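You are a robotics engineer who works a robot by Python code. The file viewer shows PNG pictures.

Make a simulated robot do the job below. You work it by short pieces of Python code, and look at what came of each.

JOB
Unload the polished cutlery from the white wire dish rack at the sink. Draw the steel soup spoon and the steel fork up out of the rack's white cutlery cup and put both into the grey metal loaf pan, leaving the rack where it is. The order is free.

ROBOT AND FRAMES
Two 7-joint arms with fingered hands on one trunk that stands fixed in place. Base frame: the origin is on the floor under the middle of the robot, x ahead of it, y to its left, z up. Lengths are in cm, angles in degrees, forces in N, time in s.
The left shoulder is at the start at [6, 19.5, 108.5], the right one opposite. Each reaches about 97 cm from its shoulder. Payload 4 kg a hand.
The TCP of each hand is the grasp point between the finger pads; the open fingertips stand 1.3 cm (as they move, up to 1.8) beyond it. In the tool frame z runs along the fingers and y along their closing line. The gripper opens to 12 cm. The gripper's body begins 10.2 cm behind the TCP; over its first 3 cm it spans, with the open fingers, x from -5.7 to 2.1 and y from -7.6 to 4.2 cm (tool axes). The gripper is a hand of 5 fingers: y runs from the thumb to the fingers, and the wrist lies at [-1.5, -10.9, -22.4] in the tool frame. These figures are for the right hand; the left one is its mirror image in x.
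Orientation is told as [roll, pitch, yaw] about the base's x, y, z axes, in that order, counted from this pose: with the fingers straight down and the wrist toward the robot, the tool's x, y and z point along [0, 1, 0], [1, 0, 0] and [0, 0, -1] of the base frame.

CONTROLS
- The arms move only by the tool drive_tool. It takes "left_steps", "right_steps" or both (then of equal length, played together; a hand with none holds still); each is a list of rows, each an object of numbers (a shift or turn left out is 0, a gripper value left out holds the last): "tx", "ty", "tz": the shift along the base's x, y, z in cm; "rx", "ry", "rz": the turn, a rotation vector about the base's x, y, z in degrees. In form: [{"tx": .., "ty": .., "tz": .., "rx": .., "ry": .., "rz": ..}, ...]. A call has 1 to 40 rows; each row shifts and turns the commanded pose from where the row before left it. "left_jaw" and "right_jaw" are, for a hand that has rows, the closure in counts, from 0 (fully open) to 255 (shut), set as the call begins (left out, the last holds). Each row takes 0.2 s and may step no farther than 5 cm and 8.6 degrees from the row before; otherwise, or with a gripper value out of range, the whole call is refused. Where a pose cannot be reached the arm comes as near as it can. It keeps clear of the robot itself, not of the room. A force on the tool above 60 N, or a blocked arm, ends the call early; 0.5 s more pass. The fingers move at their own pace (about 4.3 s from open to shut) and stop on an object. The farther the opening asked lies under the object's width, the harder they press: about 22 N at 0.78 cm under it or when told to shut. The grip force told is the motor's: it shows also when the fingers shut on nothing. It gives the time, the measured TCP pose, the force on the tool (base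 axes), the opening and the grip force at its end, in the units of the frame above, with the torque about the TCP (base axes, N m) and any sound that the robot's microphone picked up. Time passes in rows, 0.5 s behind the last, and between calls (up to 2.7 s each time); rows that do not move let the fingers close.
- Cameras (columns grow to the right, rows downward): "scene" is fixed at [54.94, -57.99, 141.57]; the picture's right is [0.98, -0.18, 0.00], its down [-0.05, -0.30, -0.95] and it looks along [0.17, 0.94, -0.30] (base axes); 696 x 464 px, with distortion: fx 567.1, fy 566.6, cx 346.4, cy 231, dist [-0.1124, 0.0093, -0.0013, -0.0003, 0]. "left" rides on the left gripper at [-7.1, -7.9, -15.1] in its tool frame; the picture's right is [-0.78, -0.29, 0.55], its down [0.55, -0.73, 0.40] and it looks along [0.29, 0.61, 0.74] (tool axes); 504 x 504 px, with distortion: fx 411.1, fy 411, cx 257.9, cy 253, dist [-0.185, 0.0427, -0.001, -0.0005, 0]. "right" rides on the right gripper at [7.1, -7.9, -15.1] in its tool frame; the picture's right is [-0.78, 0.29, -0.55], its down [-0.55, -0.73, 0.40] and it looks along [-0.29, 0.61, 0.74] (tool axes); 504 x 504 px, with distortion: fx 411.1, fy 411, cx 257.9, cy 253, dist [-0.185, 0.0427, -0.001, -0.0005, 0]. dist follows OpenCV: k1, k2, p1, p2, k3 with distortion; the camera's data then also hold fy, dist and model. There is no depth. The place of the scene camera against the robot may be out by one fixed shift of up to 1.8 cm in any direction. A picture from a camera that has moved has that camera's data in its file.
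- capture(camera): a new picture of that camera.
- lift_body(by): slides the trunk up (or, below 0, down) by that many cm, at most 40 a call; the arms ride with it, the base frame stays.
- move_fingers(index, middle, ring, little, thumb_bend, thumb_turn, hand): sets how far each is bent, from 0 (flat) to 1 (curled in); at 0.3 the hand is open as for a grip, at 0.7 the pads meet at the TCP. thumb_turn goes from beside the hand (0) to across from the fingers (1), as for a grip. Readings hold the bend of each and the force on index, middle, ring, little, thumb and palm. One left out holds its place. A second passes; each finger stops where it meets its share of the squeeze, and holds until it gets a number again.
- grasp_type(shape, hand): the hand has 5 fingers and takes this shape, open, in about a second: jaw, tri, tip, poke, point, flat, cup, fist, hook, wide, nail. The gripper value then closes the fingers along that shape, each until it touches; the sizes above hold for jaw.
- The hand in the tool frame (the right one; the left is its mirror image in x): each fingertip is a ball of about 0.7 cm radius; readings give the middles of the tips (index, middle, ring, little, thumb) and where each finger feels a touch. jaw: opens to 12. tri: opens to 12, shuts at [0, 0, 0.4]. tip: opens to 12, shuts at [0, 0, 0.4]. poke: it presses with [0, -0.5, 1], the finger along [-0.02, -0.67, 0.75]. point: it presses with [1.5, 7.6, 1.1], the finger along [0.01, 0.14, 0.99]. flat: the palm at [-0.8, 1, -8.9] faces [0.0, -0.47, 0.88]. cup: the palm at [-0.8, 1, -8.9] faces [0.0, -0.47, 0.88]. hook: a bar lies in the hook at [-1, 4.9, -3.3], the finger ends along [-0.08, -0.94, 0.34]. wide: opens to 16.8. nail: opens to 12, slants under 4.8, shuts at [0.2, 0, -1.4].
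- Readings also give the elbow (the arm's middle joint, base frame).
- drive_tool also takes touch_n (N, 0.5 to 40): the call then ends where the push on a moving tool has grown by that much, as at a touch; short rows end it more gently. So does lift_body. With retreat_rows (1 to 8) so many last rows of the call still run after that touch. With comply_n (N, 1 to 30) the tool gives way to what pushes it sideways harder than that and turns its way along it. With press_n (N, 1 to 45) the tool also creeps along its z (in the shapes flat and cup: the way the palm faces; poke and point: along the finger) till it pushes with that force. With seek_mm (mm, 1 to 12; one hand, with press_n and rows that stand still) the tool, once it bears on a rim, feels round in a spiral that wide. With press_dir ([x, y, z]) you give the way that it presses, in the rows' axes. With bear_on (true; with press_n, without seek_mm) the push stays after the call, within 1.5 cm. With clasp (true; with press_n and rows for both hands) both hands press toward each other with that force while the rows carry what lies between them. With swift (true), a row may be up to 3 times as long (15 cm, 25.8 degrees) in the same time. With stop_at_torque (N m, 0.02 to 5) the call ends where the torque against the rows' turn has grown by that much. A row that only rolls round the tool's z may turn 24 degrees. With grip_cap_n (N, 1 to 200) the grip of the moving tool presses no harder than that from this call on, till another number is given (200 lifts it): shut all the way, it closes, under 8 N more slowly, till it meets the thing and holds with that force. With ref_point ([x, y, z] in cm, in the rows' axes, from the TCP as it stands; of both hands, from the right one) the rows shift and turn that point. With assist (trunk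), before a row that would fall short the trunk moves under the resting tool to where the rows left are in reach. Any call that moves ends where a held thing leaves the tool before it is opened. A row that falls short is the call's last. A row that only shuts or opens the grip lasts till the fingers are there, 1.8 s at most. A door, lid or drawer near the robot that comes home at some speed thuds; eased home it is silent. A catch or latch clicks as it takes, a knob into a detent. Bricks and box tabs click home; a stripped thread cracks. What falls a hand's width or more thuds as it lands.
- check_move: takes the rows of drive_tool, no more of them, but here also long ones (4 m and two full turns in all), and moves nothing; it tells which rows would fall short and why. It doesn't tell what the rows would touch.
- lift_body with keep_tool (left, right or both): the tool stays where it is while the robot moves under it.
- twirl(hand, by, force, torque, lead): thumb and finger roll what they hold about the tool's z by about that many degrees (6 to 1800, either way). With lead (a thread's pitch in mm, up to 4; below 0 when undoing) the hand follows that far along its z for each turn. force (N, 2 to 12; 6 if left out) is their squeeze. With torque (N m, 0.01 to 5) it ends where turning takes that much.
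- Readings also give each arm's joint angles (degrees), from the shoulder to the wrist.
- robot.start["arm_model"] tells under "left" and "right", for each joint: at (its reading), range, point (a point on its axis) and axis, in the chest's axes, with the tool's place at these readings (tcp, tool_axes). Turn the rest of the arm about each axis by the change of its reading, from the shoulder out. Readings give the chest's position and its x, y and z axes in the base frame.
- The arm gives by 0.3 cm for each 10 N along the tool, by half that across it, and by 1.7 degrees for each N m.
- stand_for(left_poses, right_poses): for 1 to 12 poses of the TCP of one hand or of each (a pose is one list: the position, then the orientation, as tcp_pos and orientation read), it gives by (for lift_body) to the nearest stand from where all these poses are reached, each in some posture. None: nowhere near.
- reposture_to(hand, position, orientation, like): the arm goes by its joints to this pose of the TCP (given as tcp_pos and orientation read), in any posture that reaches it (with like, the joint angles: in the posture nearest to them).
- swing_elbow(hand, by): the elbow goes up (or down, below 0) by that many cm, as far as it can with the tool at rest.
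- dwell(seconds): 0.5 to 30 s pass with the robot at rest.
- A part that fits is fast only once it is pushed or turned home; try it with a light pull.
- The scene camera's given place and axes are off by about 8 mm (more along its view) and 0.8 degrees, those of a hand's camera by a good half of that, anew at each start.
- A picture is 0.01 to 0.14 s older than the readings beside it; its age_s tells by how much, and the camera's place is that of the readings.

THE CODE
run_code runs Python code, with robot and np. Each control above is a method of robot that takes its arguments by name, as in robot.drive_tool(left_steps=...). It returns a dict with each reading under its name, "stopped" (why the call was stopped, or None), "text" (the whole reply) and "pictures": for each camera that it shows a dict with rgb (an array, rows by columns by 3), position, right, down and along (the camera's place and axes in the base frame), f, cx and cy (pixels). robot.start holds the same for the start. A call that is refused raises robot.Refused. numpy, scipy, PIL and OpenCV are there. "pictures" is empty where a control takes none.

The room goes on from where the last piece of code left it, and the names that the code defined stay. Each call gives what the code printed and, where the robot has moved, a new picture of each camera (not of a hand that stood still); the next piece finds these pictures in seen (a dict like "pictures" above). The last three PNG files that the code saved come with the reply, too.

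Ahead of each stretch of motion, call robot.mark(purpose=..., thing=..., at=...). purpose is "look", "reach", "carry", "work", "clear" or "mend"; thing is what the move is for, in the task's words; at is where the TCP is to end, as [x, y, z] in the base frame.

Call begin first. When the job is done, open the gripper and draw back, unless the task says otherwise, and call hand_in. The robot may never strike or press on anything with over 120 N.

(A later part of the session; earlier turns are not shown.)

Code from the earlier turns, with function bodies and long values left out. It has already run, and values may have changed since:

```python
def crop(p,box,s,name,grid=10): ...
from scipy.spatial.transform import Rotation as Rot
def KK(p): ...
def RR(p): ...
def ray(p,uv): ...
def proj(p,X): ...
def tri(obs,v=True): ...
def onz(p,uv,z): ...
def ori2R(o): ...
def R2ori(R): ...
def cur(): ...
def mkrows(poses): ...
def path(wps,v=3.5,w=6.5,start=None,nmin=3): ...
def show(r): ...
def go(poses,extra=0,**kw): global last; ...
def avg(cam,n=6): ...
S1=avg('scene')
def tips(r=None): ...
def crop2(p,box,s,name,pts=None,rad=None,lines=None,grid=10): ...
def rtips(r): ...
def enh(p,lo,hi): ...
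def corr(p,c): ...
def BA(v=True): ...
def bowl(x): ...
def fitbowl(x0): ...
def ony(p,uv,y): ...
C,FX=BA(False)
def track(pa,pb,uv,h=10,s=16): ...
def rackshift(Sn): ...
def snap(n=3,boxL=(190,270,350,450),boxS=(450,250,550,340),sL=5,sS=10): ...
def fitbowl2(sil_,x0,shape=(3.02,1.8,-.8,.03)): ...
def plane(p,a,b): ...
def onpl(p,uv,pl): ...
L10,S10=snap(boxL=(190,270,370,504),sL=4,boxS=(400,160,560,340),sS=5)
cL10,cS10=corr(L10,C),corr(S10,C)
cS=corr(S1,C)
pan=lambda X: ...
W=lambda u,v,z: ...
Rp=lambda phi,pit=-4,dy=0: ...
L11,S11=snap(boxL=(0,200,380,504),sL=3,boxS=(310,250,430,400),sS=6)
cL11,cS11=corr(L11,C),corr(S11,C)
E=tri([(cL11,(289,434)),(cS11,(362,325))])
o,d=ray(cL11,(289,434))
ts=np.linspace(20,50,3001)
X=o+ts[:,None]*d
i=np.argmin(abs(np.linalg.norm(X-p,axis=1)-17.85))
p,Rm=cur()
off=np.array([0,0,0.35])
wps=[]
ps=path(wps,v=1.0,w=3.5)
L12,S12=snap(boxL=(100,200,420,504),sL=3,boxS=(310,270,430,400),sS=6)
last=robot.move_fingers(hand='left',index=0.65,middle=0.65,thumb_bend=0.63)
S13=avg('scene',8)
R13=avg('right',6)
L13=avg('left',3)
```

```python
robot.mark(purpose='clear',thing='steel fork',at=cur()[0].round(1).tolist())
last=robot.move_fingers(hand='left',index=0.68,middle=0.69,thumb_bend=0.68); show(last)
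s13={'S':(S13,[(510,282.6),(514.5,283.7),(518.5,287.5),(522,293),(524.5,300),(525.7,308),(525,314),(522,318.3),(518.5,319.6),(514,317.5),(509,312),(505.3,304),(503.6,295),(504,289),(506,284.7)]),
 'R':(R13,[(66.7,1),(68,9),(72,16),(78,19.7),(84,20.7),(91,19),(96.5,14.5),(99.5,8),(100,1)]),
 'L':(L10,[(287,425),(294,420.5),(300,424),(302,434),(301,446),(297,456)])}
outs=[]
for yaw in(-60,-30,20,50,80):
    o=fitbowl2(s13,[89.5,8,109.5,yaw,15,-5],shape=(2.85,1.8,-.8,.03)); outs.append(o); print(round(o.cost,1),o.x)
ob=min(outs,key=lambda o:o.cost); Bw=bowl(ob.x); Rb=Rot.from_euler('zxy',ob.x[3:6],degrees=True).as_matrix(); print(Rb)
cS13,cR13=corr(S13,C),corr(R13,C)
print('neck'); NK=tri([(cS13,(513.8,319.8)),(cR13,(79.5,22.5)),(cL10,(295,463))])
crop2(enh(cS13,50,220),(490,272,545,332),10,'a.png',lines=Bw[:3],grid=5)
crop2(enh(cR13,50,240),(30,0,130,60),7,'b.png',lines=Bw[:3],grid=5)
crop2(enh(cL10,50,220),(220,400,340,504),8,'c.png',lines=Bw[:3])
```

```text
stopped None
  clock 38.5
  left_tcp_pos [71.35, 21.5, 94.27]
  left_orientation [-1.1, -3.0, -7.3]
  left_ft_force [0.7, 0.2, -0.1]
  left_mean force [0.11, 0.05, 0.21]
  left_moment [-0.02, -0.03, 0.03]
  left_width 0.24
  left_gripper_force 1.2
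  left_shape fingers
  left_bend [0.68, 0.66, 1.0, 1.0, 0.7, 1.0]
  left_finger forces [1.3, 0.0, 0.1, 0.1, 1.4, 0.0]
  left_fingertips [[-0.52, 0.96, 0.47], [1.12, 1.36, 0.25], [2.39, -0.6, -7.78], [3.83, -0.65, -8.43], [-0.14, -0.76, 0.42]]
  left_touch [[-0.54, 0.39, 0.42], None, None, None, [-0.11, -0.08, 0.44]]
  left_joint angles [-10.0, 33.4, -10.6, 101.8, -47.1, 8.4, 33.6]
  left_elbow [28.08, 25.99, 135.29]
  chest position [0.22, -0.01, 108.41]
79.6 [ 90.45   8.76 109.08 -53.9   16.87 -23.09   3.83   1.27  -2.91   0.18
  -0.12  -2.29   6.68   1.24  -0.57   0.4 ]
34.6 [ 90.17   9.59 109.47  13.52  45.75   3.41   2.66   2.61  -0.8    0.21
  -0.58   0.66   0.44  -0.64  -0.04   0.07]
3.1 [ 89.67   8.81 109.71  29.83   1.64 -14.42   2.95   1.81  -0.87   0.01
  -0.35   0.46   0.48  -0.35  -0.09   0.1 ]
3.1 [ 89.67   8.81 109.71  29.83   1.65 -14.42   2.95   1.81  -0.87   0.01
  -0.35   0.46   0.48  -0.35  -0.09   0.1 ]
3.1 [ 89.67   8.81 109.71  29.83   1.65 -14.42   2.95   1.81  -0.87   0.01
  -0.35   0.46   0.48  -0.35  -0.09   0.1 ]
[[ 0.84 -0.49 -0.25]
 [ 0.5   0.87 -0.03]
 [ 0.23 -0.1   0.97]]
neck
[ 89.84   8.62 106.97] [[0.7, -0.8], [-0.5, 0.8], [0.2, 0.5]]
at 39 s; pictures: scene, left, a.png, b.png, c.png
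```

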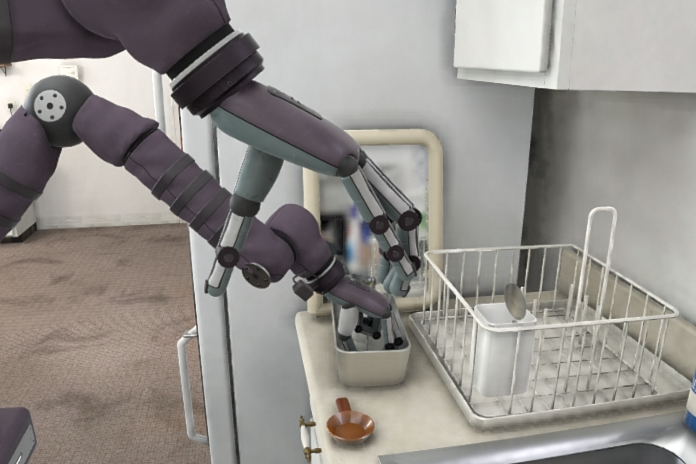

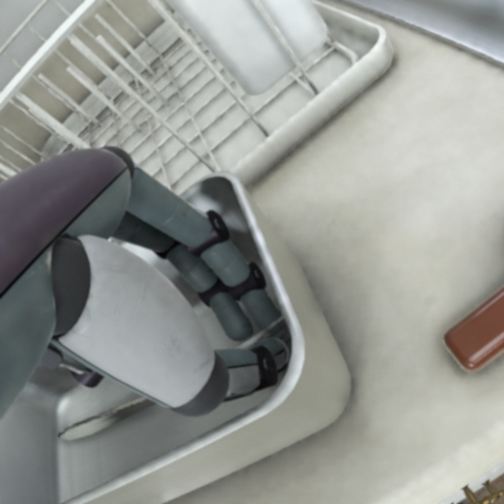

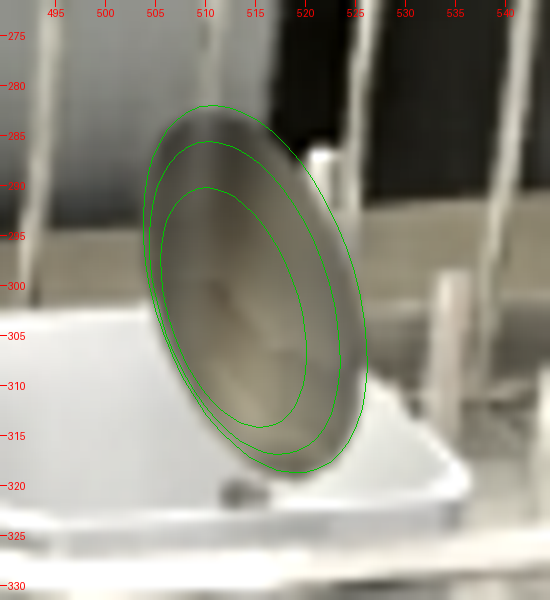

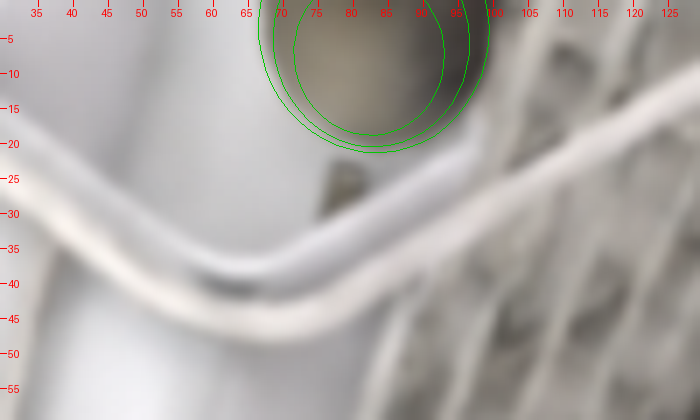

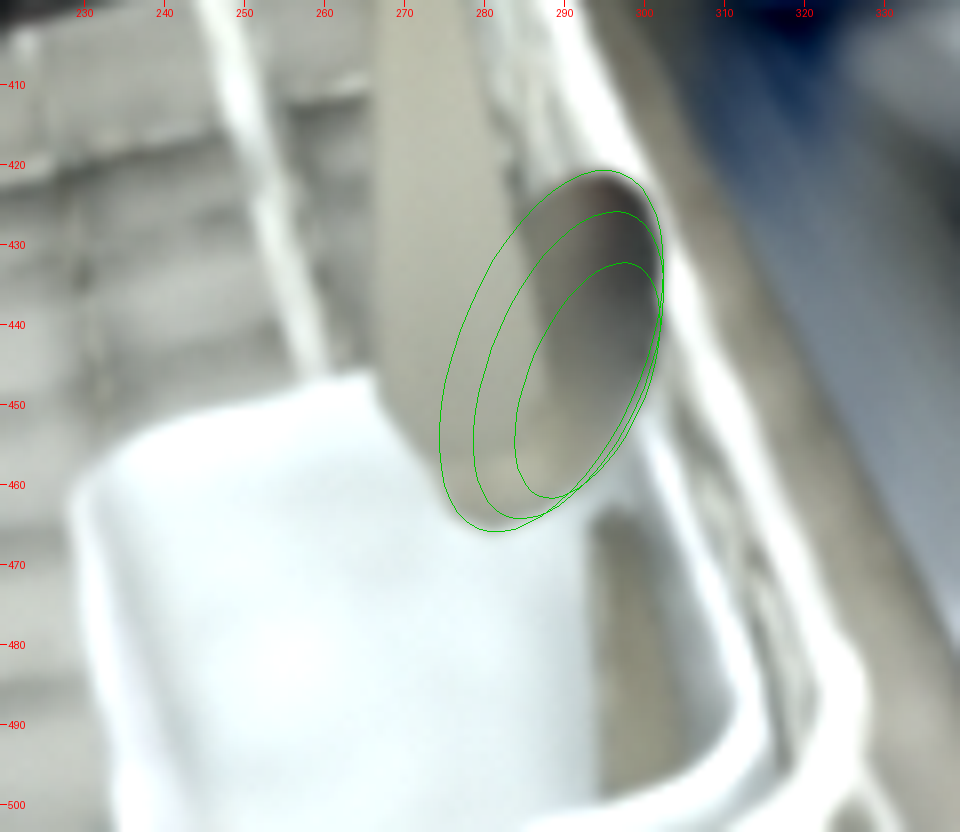

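```python
n_,w_,a_=Rb[:,0],Rb[:,1],Rb[:,2]; th=np.radians(40)
Rs=np.array([w_*np.cos(th)-a_*np.sin(th),n_,-a_*np.cos(th)-w_*np.sin(th)]).T; print(np.linalg.det(Rs),R2ori(Rs))
Gs=ob.x[:3]-0.72*n_+0.2*a_-0.35*Rs[:,2]; print(Gs)
p,Rm=cur()
p1=W(-0.6,-7.6,101.5)
ps1=path([(p1,Rm)],v=2.5)
pre=Gs+4.5*a_-1.5*Rs[:,2]
ps2=path([(np.array([76.0,18.5,112.5]),ori2R([-18,-7,6])),(pre,Rs)],v=2.5,w=5.5,start=(p1,Rm))
print(robot.check_move(left_steps=mkrows(ps1+ps2[1:]+[(Gs,Rs),(Gs+15*a_,Rs)]))['text'])
robot.mark(purpose='clear',thing='steel fork',at=p1.round(1).tolist())
go(ps1)
assert last['stopped'] is None and max(last['left_finger forces'])<3
robot.mark(purpose='reach',thing='steel soup spoon',at=Gs.round(1).tolist())
go(path([(np.array([76.0,18.5,112.5]),ori2R([-18,-7,6])),(pre,Rs)],v=2.5,w=5.5),left_jaw=180,grip_cap_n=10)
L14,S14=snap(4,boxL=(200,270,380,470),sL=5,boxS=(450,230,560,340),sS=8)
crop2(corr(L14,C),(200,270,380,470),5,'a.png',lines=Bw[:1]); crop2(corr(S14,C),(320,280,420,395),7,'c.png')
```

```text
0.9999999999999999 [-45.88 -13.29  30.73]
[ 88.84   8.64 109.98]
every row is in reach
left fingertips at the last pose, as now bent (base frame): [[86.2, 7.9, 124.7], [86.2, 9.4, 123.8], [80.2, 13.6, 127.9], [79.5, 14.8, 127.3], [84.6, 7.4, 124.0]]
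stopped None
  clock 40.0
  left_tcp_pos [71.51, 22.19, 101.23]
  left_orientation [-1.1, -3.0, -7.3]
  left_ft_force [0.7, 0.3, 0.5]
  left_moment [0.0, -0.05, 0.0]
  left_width 0.25
  left_gripper_force 1.2
  left_shape fingers
  left_bend [0.69, 0.67, 1.0, 1.0, 0.7, 1.0]
  left_finger forces [1.0, 0.1, 0.0, 0.0, 1.1, 0.0]
  left_fingertips [[-0.57, 0.9, 0.39], [1.12, 1.36, 0.25], [2.39, -0.6, -7.78], [3.83, -0.65, -8.43], [-0.14, -0.76, 0.42]]
  left_touch [[-0.51, 0.41, 0.39], None, None, None, [-0.19, -0.12, 0.42]]
  left_joint angles [-3.0, 27.4, 2.0, 97.2, -41.8, 20.8, 25.2]
  left_elbow [25.44, 28.66, 136.57]
  chest position [0.22, -0.01, 108.41]
stopped None
  clock 43.4
  left_tcp_pos [87.0, 9.38, 115.44]
  left_orientation [-45.7, -12.9, 30.6]
  left_ft_force [-0.1, 0.3, -1.0]
  left_moment [-0.03, 0.0, -0.01]
  left_width 3.54
  left_gripper_force 0.1
  left_shape tri
  left_bend [0.58, 0.58, 0.95, 0.96, 0.59, 1.0]
  left_finger forces [0.0, 0.1, 0.0, 0.1, 0.0, 0.1]
  left_fingertips [[-0.91, 2.45, 0.46], [0.92, 2.52, 0.34], [2.37, -1.04, -6.55], [3.74, -1.08, -7.26], [0.04, -2.68, 0.43]]
  left_joint angles [-28.8, 43.5, -26.4, 73.9, -26.0, 3.2, 74.2]
  left_elbow [30.2, 16.38, 133.95]
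  chest position [0.24, -0.04, 108.41]
at 43 s; pictures: scene, left, b.png, a.png, c.png
```

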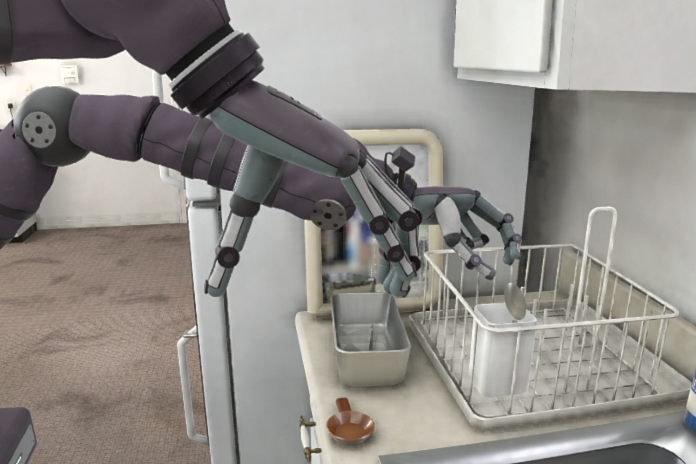

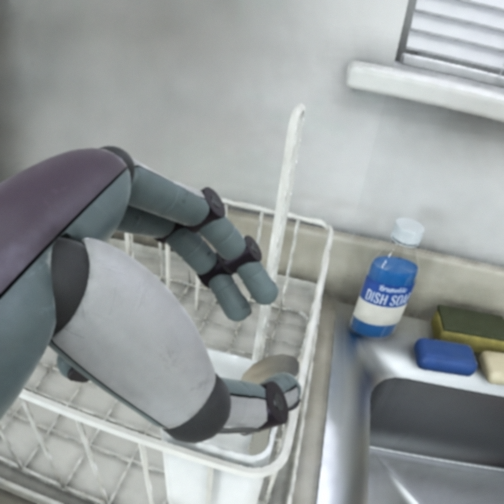

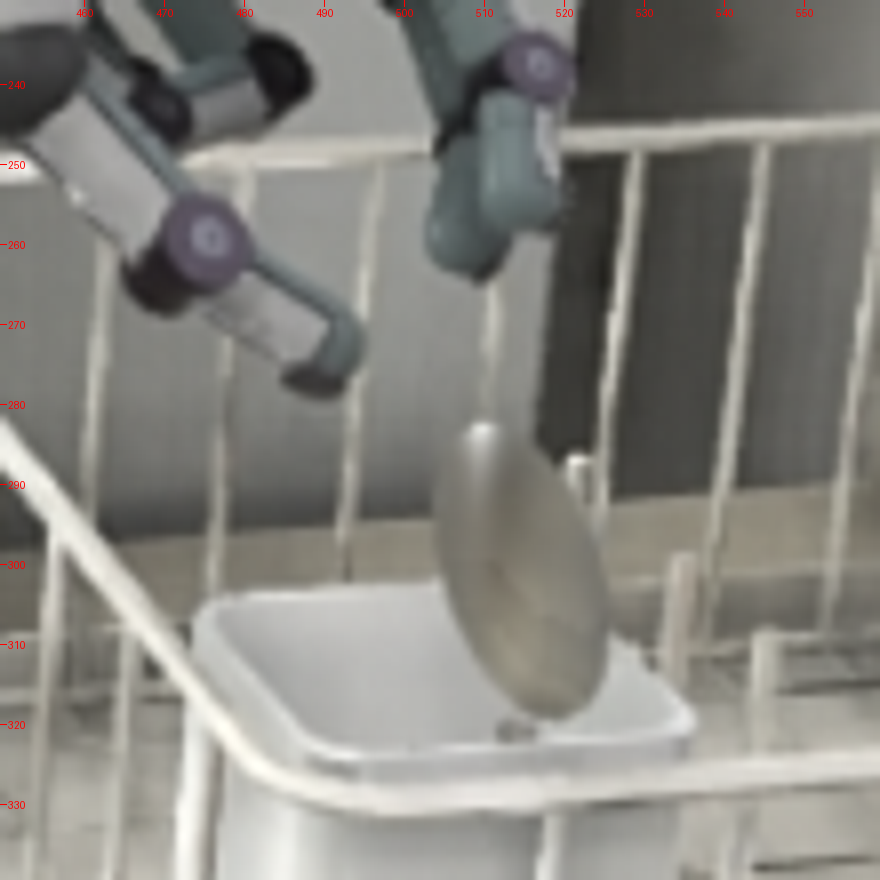

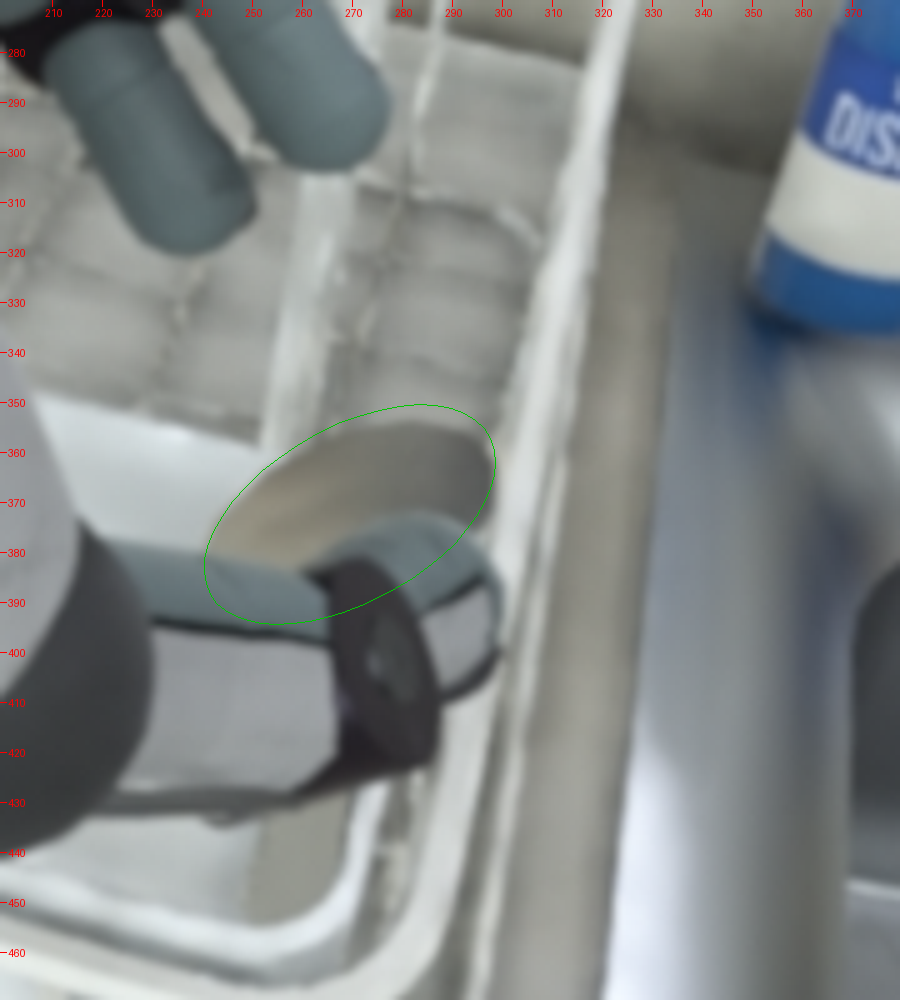

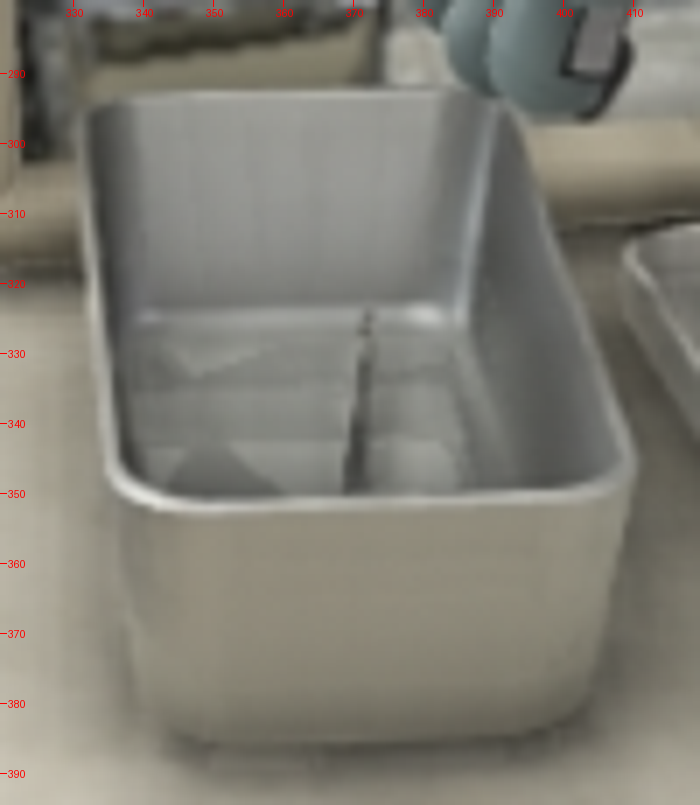

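```python
s13['L'][1].extend([(273.5,458),(277,464),(281,465.5),(288,463.5)])
s13['L14']=(L14,[(242,378),(246,370),(254,362.5),(265,356.5),(277,353.7),(288,354.7),(296,359),(298.5,365),(296,374)])
ob=fitbowl2(s13,ob.x[:6],shape=(2.85,1.8,-.8,.03)); print(ob.cost,ob.x)
Bw=bowl(ob.x); Rb=Rot.from_euler('zxy',ob.x[3:6],degrees=True).as_matrix()
n_,w_,a_=Rb[:,0],Rb[:,1],Rb[:,2]
Rs=np.array([w_*np.cos(th)-a_*np.sin(th),n_,-a_*np.cos(th)-w_*np.sin(th)]).T; print(R2ori(Rs))
Gs=ob.x[:3]+(ob.x[8]+0.15)*n_+0.15*a_-0.35*Rs[:,2]; print(Gs)
assert np.linalg.norm(Gs-[88.84,8.64,109.98])<0.6 and np.abs(R2ori(Rs)-[-45.9,-13.3,30.7]).max()<8
robot.mark(purpose='reach',thing='steel soup spoon',at=Gs.round(1).tolist())
go(path([(Gs,Rs)],v=1.2),touch_n=4)
L15,S15=snap(3,boxL=(200,270,380,470),sL=5,boxS=(450,250,560,340),sS=8); print(tips())
```

```text
8.495337951059545 [ 89.63   8.82 109.66  28.39   0.16 -14.44   2.91   1.82  -0.85   0.
  -0.03   0.19   0.66  -0.75  -0.4   -0.51  -0.06   1.53]
[-46.84 -12.75  29.18]
[ 88.83   8.69 109.89]
stopped None
  clock 46.3
  left_tcp_pos [88.62, 8.55, 109.94]
  left_orientation [-46.6, -12.9, 29.4]
  left_ft_force [-0.5, -0.5, 0.4]
  left_moment [0.04, -0.01, 0.02]
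  left_width 3.54
  left_gripper_force 0.0
  left_shape tri
  left_bend [0.58, 0.58, 0.95, 0.96, 0.59, 1.0]
  left_finger forces [0.1, 0.0, 0.0, 0.0, 0.0, 0.0]
  left_fingertips [[-0.91, 2.45, 0.46], [0.92, 2.52, 0.34], [2.37, -1.04, -6.55], [3.74, -1.08, -7.26], [0.04, -2.68, 0.43]]
  left_joint angles [-25.3, 49.2, -24.8, 72.4, -24.7, -2.7, 73.3]
  left_elbow [32.93, 16.18, 131.55]
  chest position [0.26, -0.05, 108.41]
[[ 91.1    8.85 110.82]
 [ 90.75  10.19 109.62]
 [ 84.06  13.31 112.42]
 [ 83.41  14.62 111.91]
 [ 86.55   7.05 109.03]]
at 46 s; pictures: scene, left, a.png, b.png
```

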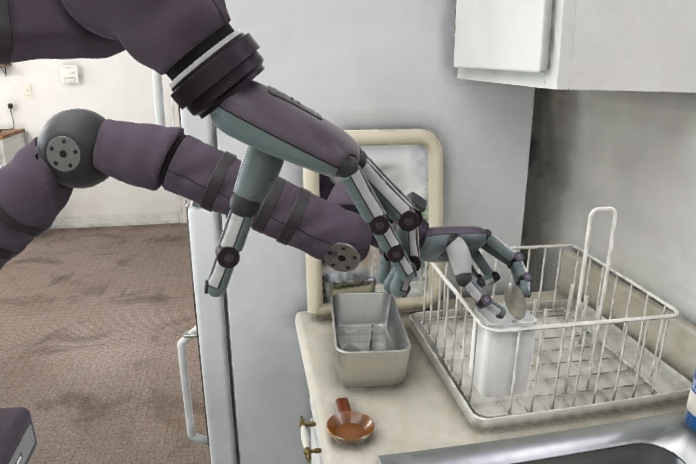

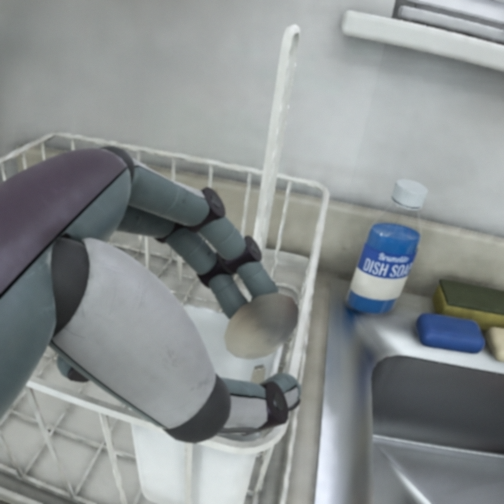

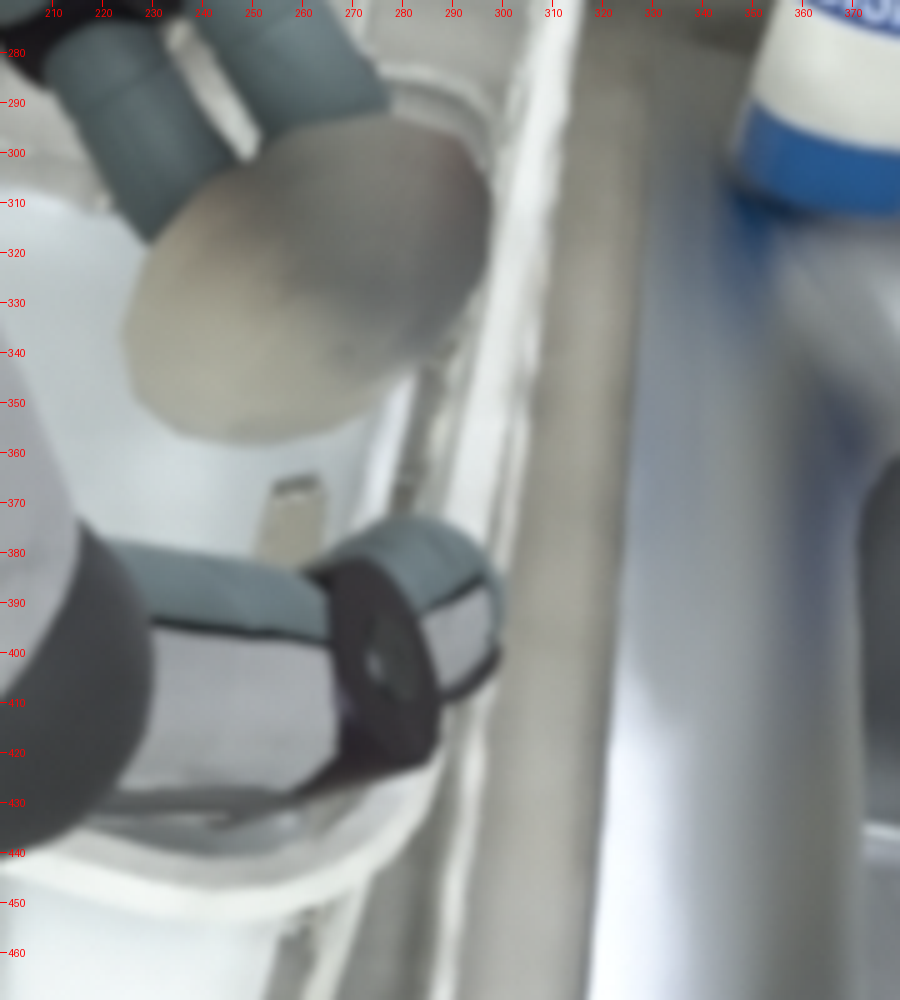

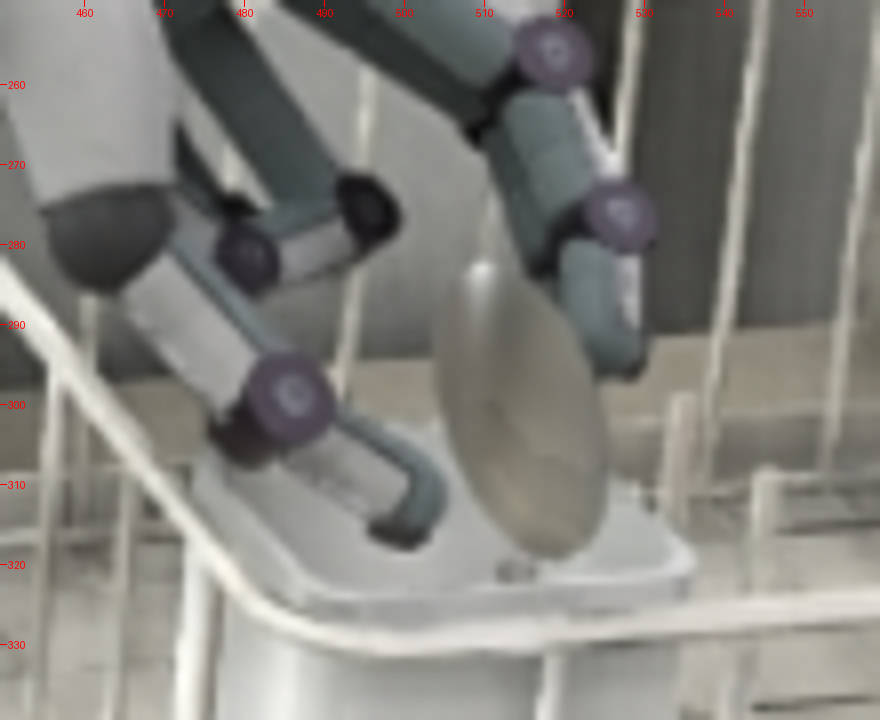

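```python
p,Rm=cur()
robot.mark(purpose='reach',thing='steel soup spoon',at=(p+0.35*n_).round(1).tolist())
go(path([(p+0.35*n_,Rm)],v=1.0),extra=2,left_jaw=255,grip_cap_n=10)
L16,S16=snap(3,boxL=(200,270,380,470),sL=5,boxS=(450,250,560,340),sS=8); print(track(S1,S16,(610,207),7,14))
```

```text
stopped None
  clock 49.1
  left_tcp_pos [88.93, 8.7, 109.94]
  left_orientation [-46.6, -12.9, 29.4]
  left_ft_force [0.3, 1.3, -0.8]
  left_mean force [0.18, 0.02, 0.22]
  left_moment [-0.01, -0.01, -0.03]
  left_width 0.31
  left_gripper_force 10.1
  left_shape tri
  left_bend [0.69, 0.69, 1.0, 1.0, 0.7, 1.0]
  left_finger forces [5.1, 4.0, 0.0, 0.1, 9.1, 0.0]
  left_fingertips [[-0.82, 0.9, 0.57], [0.75, 0.95, 0.38], [2.4, -0.59, -7.87], [3.86, -0.78, -8.34], [-0.03, -0.84, 0.36]]
  left_touch [[-0.72, 0.43, 0.53], [0.99, 0.45, 0.35], None, None, [0.04, -0.4, 0.39]]
  left_joint angles [-24.6, 49.3, -23.9, 71.6, -25.2, -2.1, 73.3]
  left_elbow [33.21, 16.53, 131.15]
  chest position [0.26, -0.05, 108.41]
(array([-8.  ,  1.25]), 0.96)
at 49 s; pictures: scene, left, a.png, b.png
```

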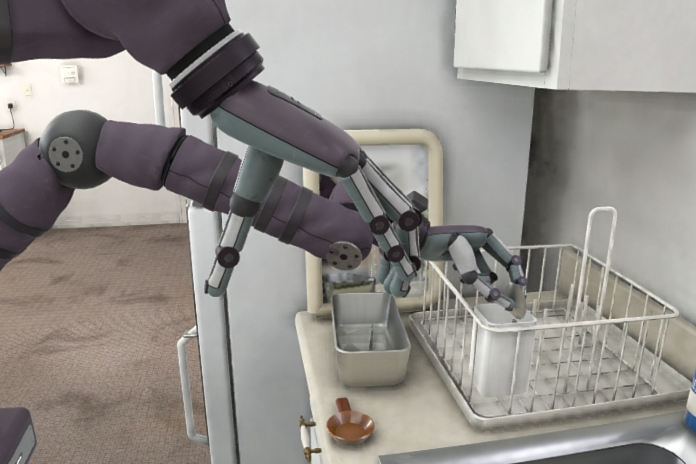

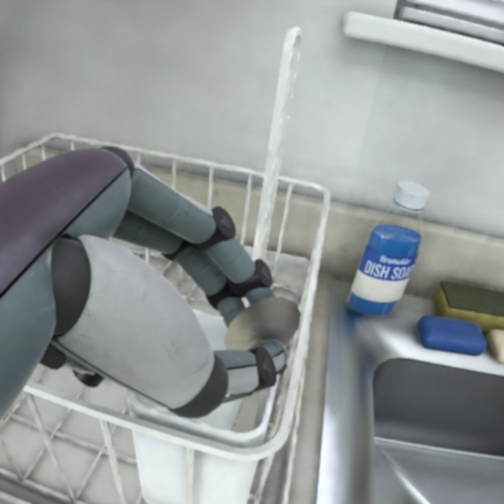

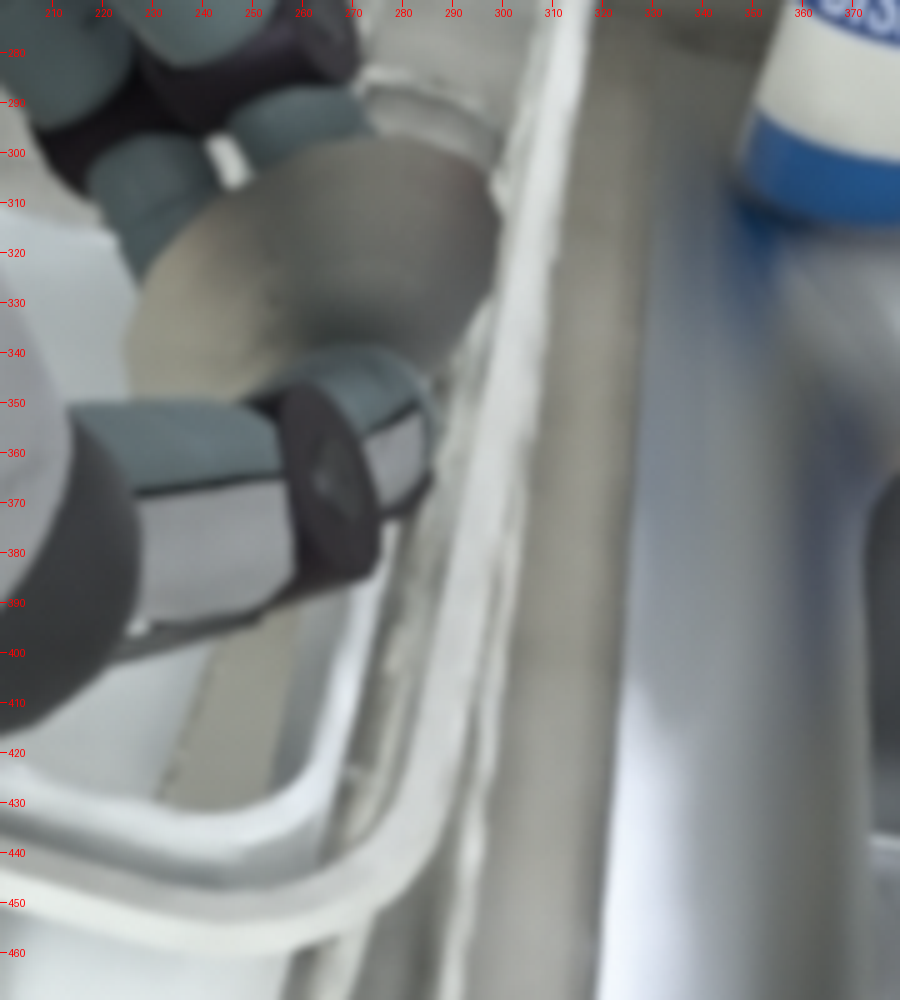

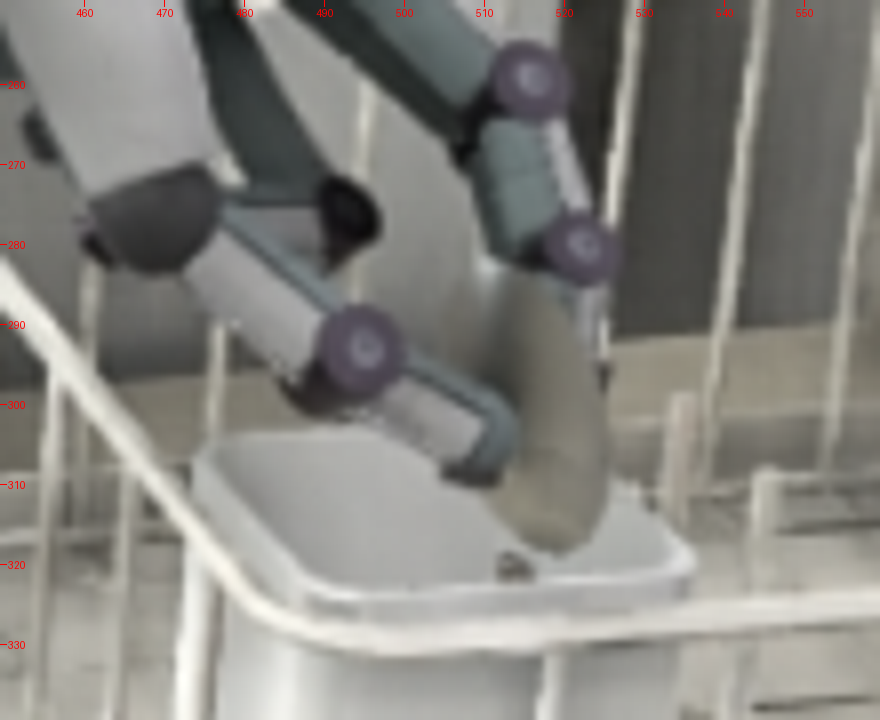

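```python
p,Rm=cur()
tgt=p+[-3.3,1.8,15.5]
robot.mark(purpose='carry',thing='steel soup spoon',at=tgt.round(1).tolist())
go(path([(p+[-0.7,0.7,3.5],Rm),(tgt,Rm)],v=1.4))
L17,S17=snap(4,boxL=(180,270,380,504),sL=4,boxS=(440,160,580,340),sS=5); print(track(S1,S17,(610,207),7,14))
```

```text
stopped None
  clock 52.3
  left_tcp_pos [85.57, 10.44, 125.37]
  left_orientation [-46.6, -12.9, 29.4]
  left_ft_force [0.6, -0.3, -0.3]
  left_moment [0.02, 0.0, 0.0]
  left_width 0.31
  left_gripper_force 10.5
  left_shape tri
  left_bend [0.69, 0.69, 1.0, 1.0, 0.7, 1.0]
  left_finger forces [5.1, 4.0, 0.1, 0.0, 9.1, 0.0]
  left_fingertips [[-0.82, 0.9, 0.57], [0.75, 0.95, 0.38], [2.4, -0.59, -7.87], [3.86, -0.78, -8.34], [-0.03, -0.84, 0.36]]
  left_touch [[-0.83, 0.39, 0.56], [0.89, 0.51, 0.33], None, None, [0.0, -0.28, 0.37]]
  left_joint angles [-19.0, 35.7, -6.9, 66.5, -33.9, 17.5, 70.6]
  left_elbow [28.37, 22.0, 135.58]
  chest position [0.2, -0.01, 108.48]
(array([-8.25,  1.25]), 0.96)
at 52 s; pictures: scene, left, a.png, b.png
```

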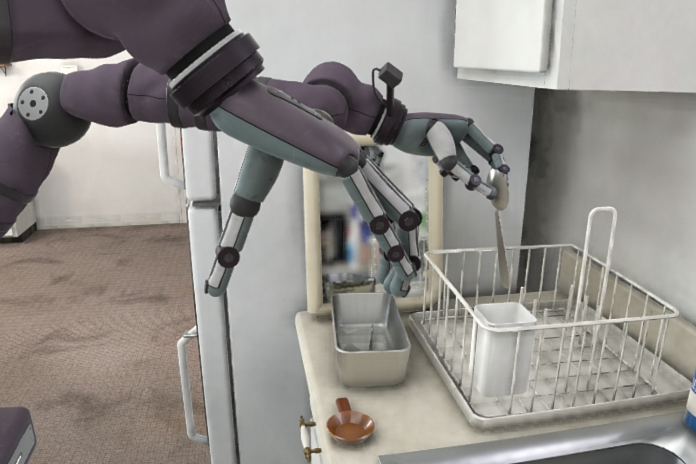

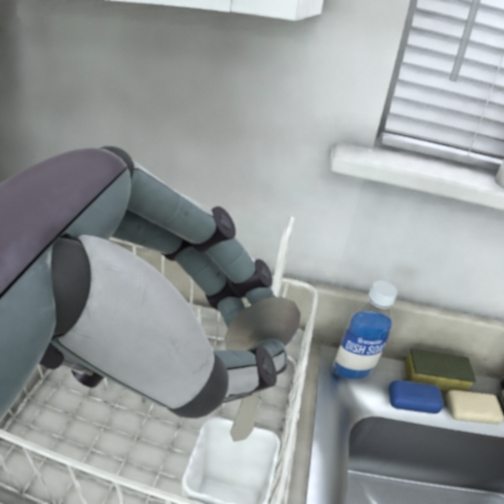

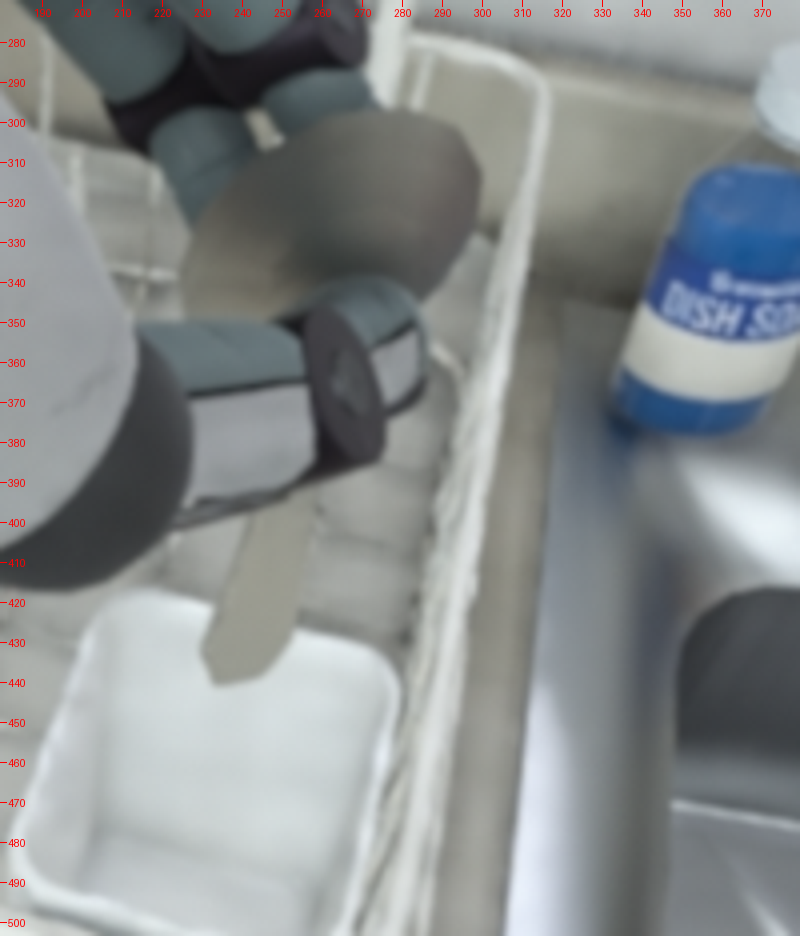

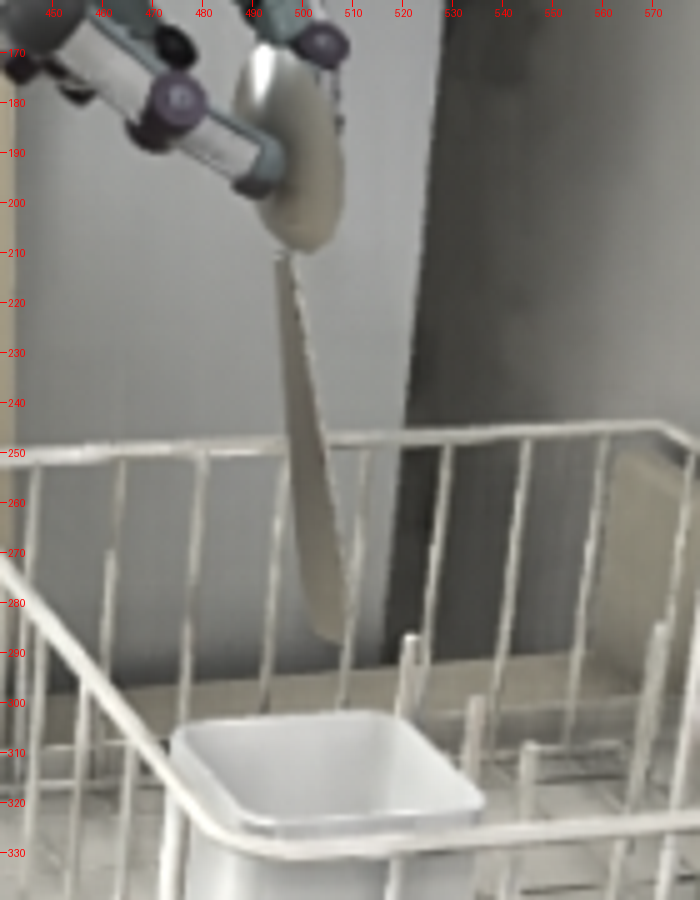

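```python
cL17,cS17=corr(L17,C),corr(S17,C); p,Rm=cur()
E=tri([(cL17,(239,440)),(cS17,(506,288))]); Es=(E-p)@Rm; print(Es,np.linalg.norm(Es),np.degrees(np.arctan2(Es[0],Es[2]-.4)))
for uv in[(336,349),(404,347),(331,295)]:
    d,q=track(S1,S17,uv,6,6); print(d,q,pan(onz(cS,np.array(uv)+d,98.45))-pan(onz(cS,uv,98.45)))
cL13=corr(L13,C)
print('fork end',pan(tri([(cL13,(60,440)),(cS17,(372,326))])))
print('fork head',pan([onz(cL13,uv,z) for uv,z in[((215,364),94.0),((215,364),93.3),((275,324),94),((275,324),93.3),((280,350),92)]]))
print('fork in scene',pan([onz(cS17,uv,92.9) for uv in[(372,326),(369.5,348)]]))
pl=plane(cS17,(372,326),(369.5,348)); print(pan([onpl(cL13,uv,pl) for uv in[(75,430),(75,444),(125,407),(215,364),(275,324),(280,350)]]))
```

```text
[ 89.18  10.89 110.78] [[0.1, -0.2], [-0.1, 0.0]]
[ 9.93  0.02 11.29] 15.033180787686273 42.36396944094044
[2.25 0.25] 0.98 [ 0.35 -0.09  0.  ]
[2.25 0.25] 0.96 [ 0.34 -0.1   0.  ]
[1.75 1.  ] 0.64 [ 0.32 -0.48  0.  ]
[76.8  40.8  91.19] [[1.2, 0.5], [0.2, -0.5]]
fork end [ 2.45 11.53 91.19]
fork head [[-0.19 -5.36 94.  ]
 [ 0.25 -4.91 93.3 ]
 [-0.01 -9.07 94.  ]
 [ 0.44 -8.79 93.3 ]
 [-0.22 -8.04 92.  ]]
fork in scene [[ 2.04  7.95 92.9 ]
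 [ 0.82 -0.55 92.9 ]]
[[ 2.07  8.6  92.03]
 [ 2.31 11.4  90.04]
 [ 1.26  2.68 92.61]
 [ 0.22 -4.93 93.34]
 [-0.31 -9.27 94.47]
 [-0.33 -8.12 92.2 ]]
at 52 s; pictures: none, as the robot has not moved
```

```python
Rfin=Rp(35,2,2); fin=W(-1.0,-6.1,95.9); print(pan(fin+Rfin@Es))
ps=path([(np.array([75.5,16,121.0]),ori2R([-12,-6,12])),(W(-1.0,-6.3,105),Rp(27,1,4)),(fin+[0,0,3.0],Rfin)],v=2.5,w=5.5)
for q,Rq in ps: print(q,q+Rq@Es,pan(q+Rq@Es))
chk=robot.check_move(left_steps=mkrows(ps+[(fin,Rfin)]))['text']; print(chk)
ends_=np.array([q+Rq@Es for q,Rq in ps])
assert chk.startswith('every row') and all(e[2]>108.5 for e in ends_ if e[0]>83) and all(abs(pan(e)[0])<4 and pan(e)[1]<9.3 for e in ends_ if e[2]<100.5)
robot.mark(purpose='carry',thing='steel soup spoon',at=fin.round(1).tolist())
go(ps)
L18,S18=snap(boxL=(120,180,480,504),sL=3,boxS=(310,260,430,400),sS=6)
p,Rm=cur(); print(pan(p),proj(corr(S18,C),[p+Rm@Es]),proj(corr(L18,C),[p+Rm@Es]))
```

```text
[-1.61  8.5  92.35]
[ 85.57  10.44 125.37] [ 89.18  10.89 110.78] [ 18.47 -16.59 110.78]
[ 84.93  10.69 125.35] [ 88.27  11.45 110.71] [ 17.5  -16.15 110.71]
[ 83.69  11.2  125.24] [ 86.48  12.59 110.53] [ 15.59 -15.24 110.53]
[ 81.9   11.98 124.86] [ 83.94  14.36 110.16] [ 12.84 -13.8  110.16]
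[ 80.23  12.78 124.28] [ 81.6   16.21 109.71] [ 10.29 -12.26 109.71]
[ 78.7   13.6  123.54] [ 79.51  18.1  109.22] [  7.98 -10.65 109.22]
[ 77.36  14.45 122.69] [ 77.71  20.03 108.73] [  5.95  -8.96 108.73]
[ 76.22  15.31 121.76] [ 76.23  21.97 108.28] [  4.24  -7.22 108.28]
[ 75.32  16.2  120.78] [ 75.12  23.92 107.88] [  2.89  -5.42 107.88]
[ 74.5   17.25 119.46] [ 74.18  26.06 107.29] [  1.7   -3.42 107.29]
[ 73.7   18.45 117.74] [ 73.37  28.34 106.43] [  0.6   -1.26 106.43]
[ 72.96  19.71 115.71] [ 72.7   30.62 105.37] [ -0.35   0.92 105.37]
[ 72.31  20.92 113.44] [ 72.2   32.76 104.17] [ -1.12   2.98 104.17]
[ 71.77  22.01 111.04] [ 71.87  34.63 102.88] [ -1.68   4.8  102.88]
[ 71.39  22.87 108.59] [ 71.73  36.14 101.52] [ -2.01   6.27 101.52]
[ 71.18  23.42 106.18] [ 71.77  37.17 100.15] [ -2.1    7.3  100.15]
[ 71.15  23.6  103.86] [71.96 37.71 98.75] [-1.97  7.86 98.75]
[ 71.15  23.7  101.43] [72.18 38.07 97.13] [-1.8   8.24 97.13]
[71.17 23.73 99.75] [72.32 38.23 95.96] [-1.68  8.43 95.96]
[71.17 23.74 98.9 ] [72.4  38.29 95.35] [-1.61  8.5  95.35]
every row is in reach
left fingertips at the last pose, as now bent (base frame): [[72.1, 23.3, 95.1], [72.3, 24.6, 96.1], [70.7, 21.3, 103.8], [70.7, 22.1, 105.1], [70.4, 24.1, 95.7]]
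stopped None
  clock 56.6
  left_tcp_pos [71.13, 23.8, 99.08]
  left_orientation [34.8, 2.0, -5.3]
  left_ft_force [-0.8, -0.5, -1.7]
  left_moment [-0.01, 0.03, 0.01]
  left_width 0.13
  left_gripper_force 10.6
  left_shape tri
  left_bend [0.68, 0.69, 1.0, 1.0, 0.7, 1.0]
  left_finger forces [5.3, 3.8, 0.0, 0.0, 8.9, 0.0]
  left_fingertips [[-0.87, 0.8, 0.5], [0.89, 0.9, 0.48], [2.4, -0.59, -7.87], [3.86, -0.78, -8.34], [-0.09, -0.79, 0.38]]
  left_touch [[-0.86, 0.37, 0.45], [0.87, 0.42, 0.38], None, None, [-0.09, -0.29, 0.43]]
  left_joint angles [-23.4, 35.9, -17.8, 103.1, -87.1, 36.5, 59.2]
  left_elbow [27.98, 20.65, 136.25]
  chest position [0.19, -0.01, 108.45]
[-1.05 -6.04 99.08] [[352.59 312.7 ]] [[237.46 438.59]]
at 57 s; pictures: scene, left, a.png, b.png
```

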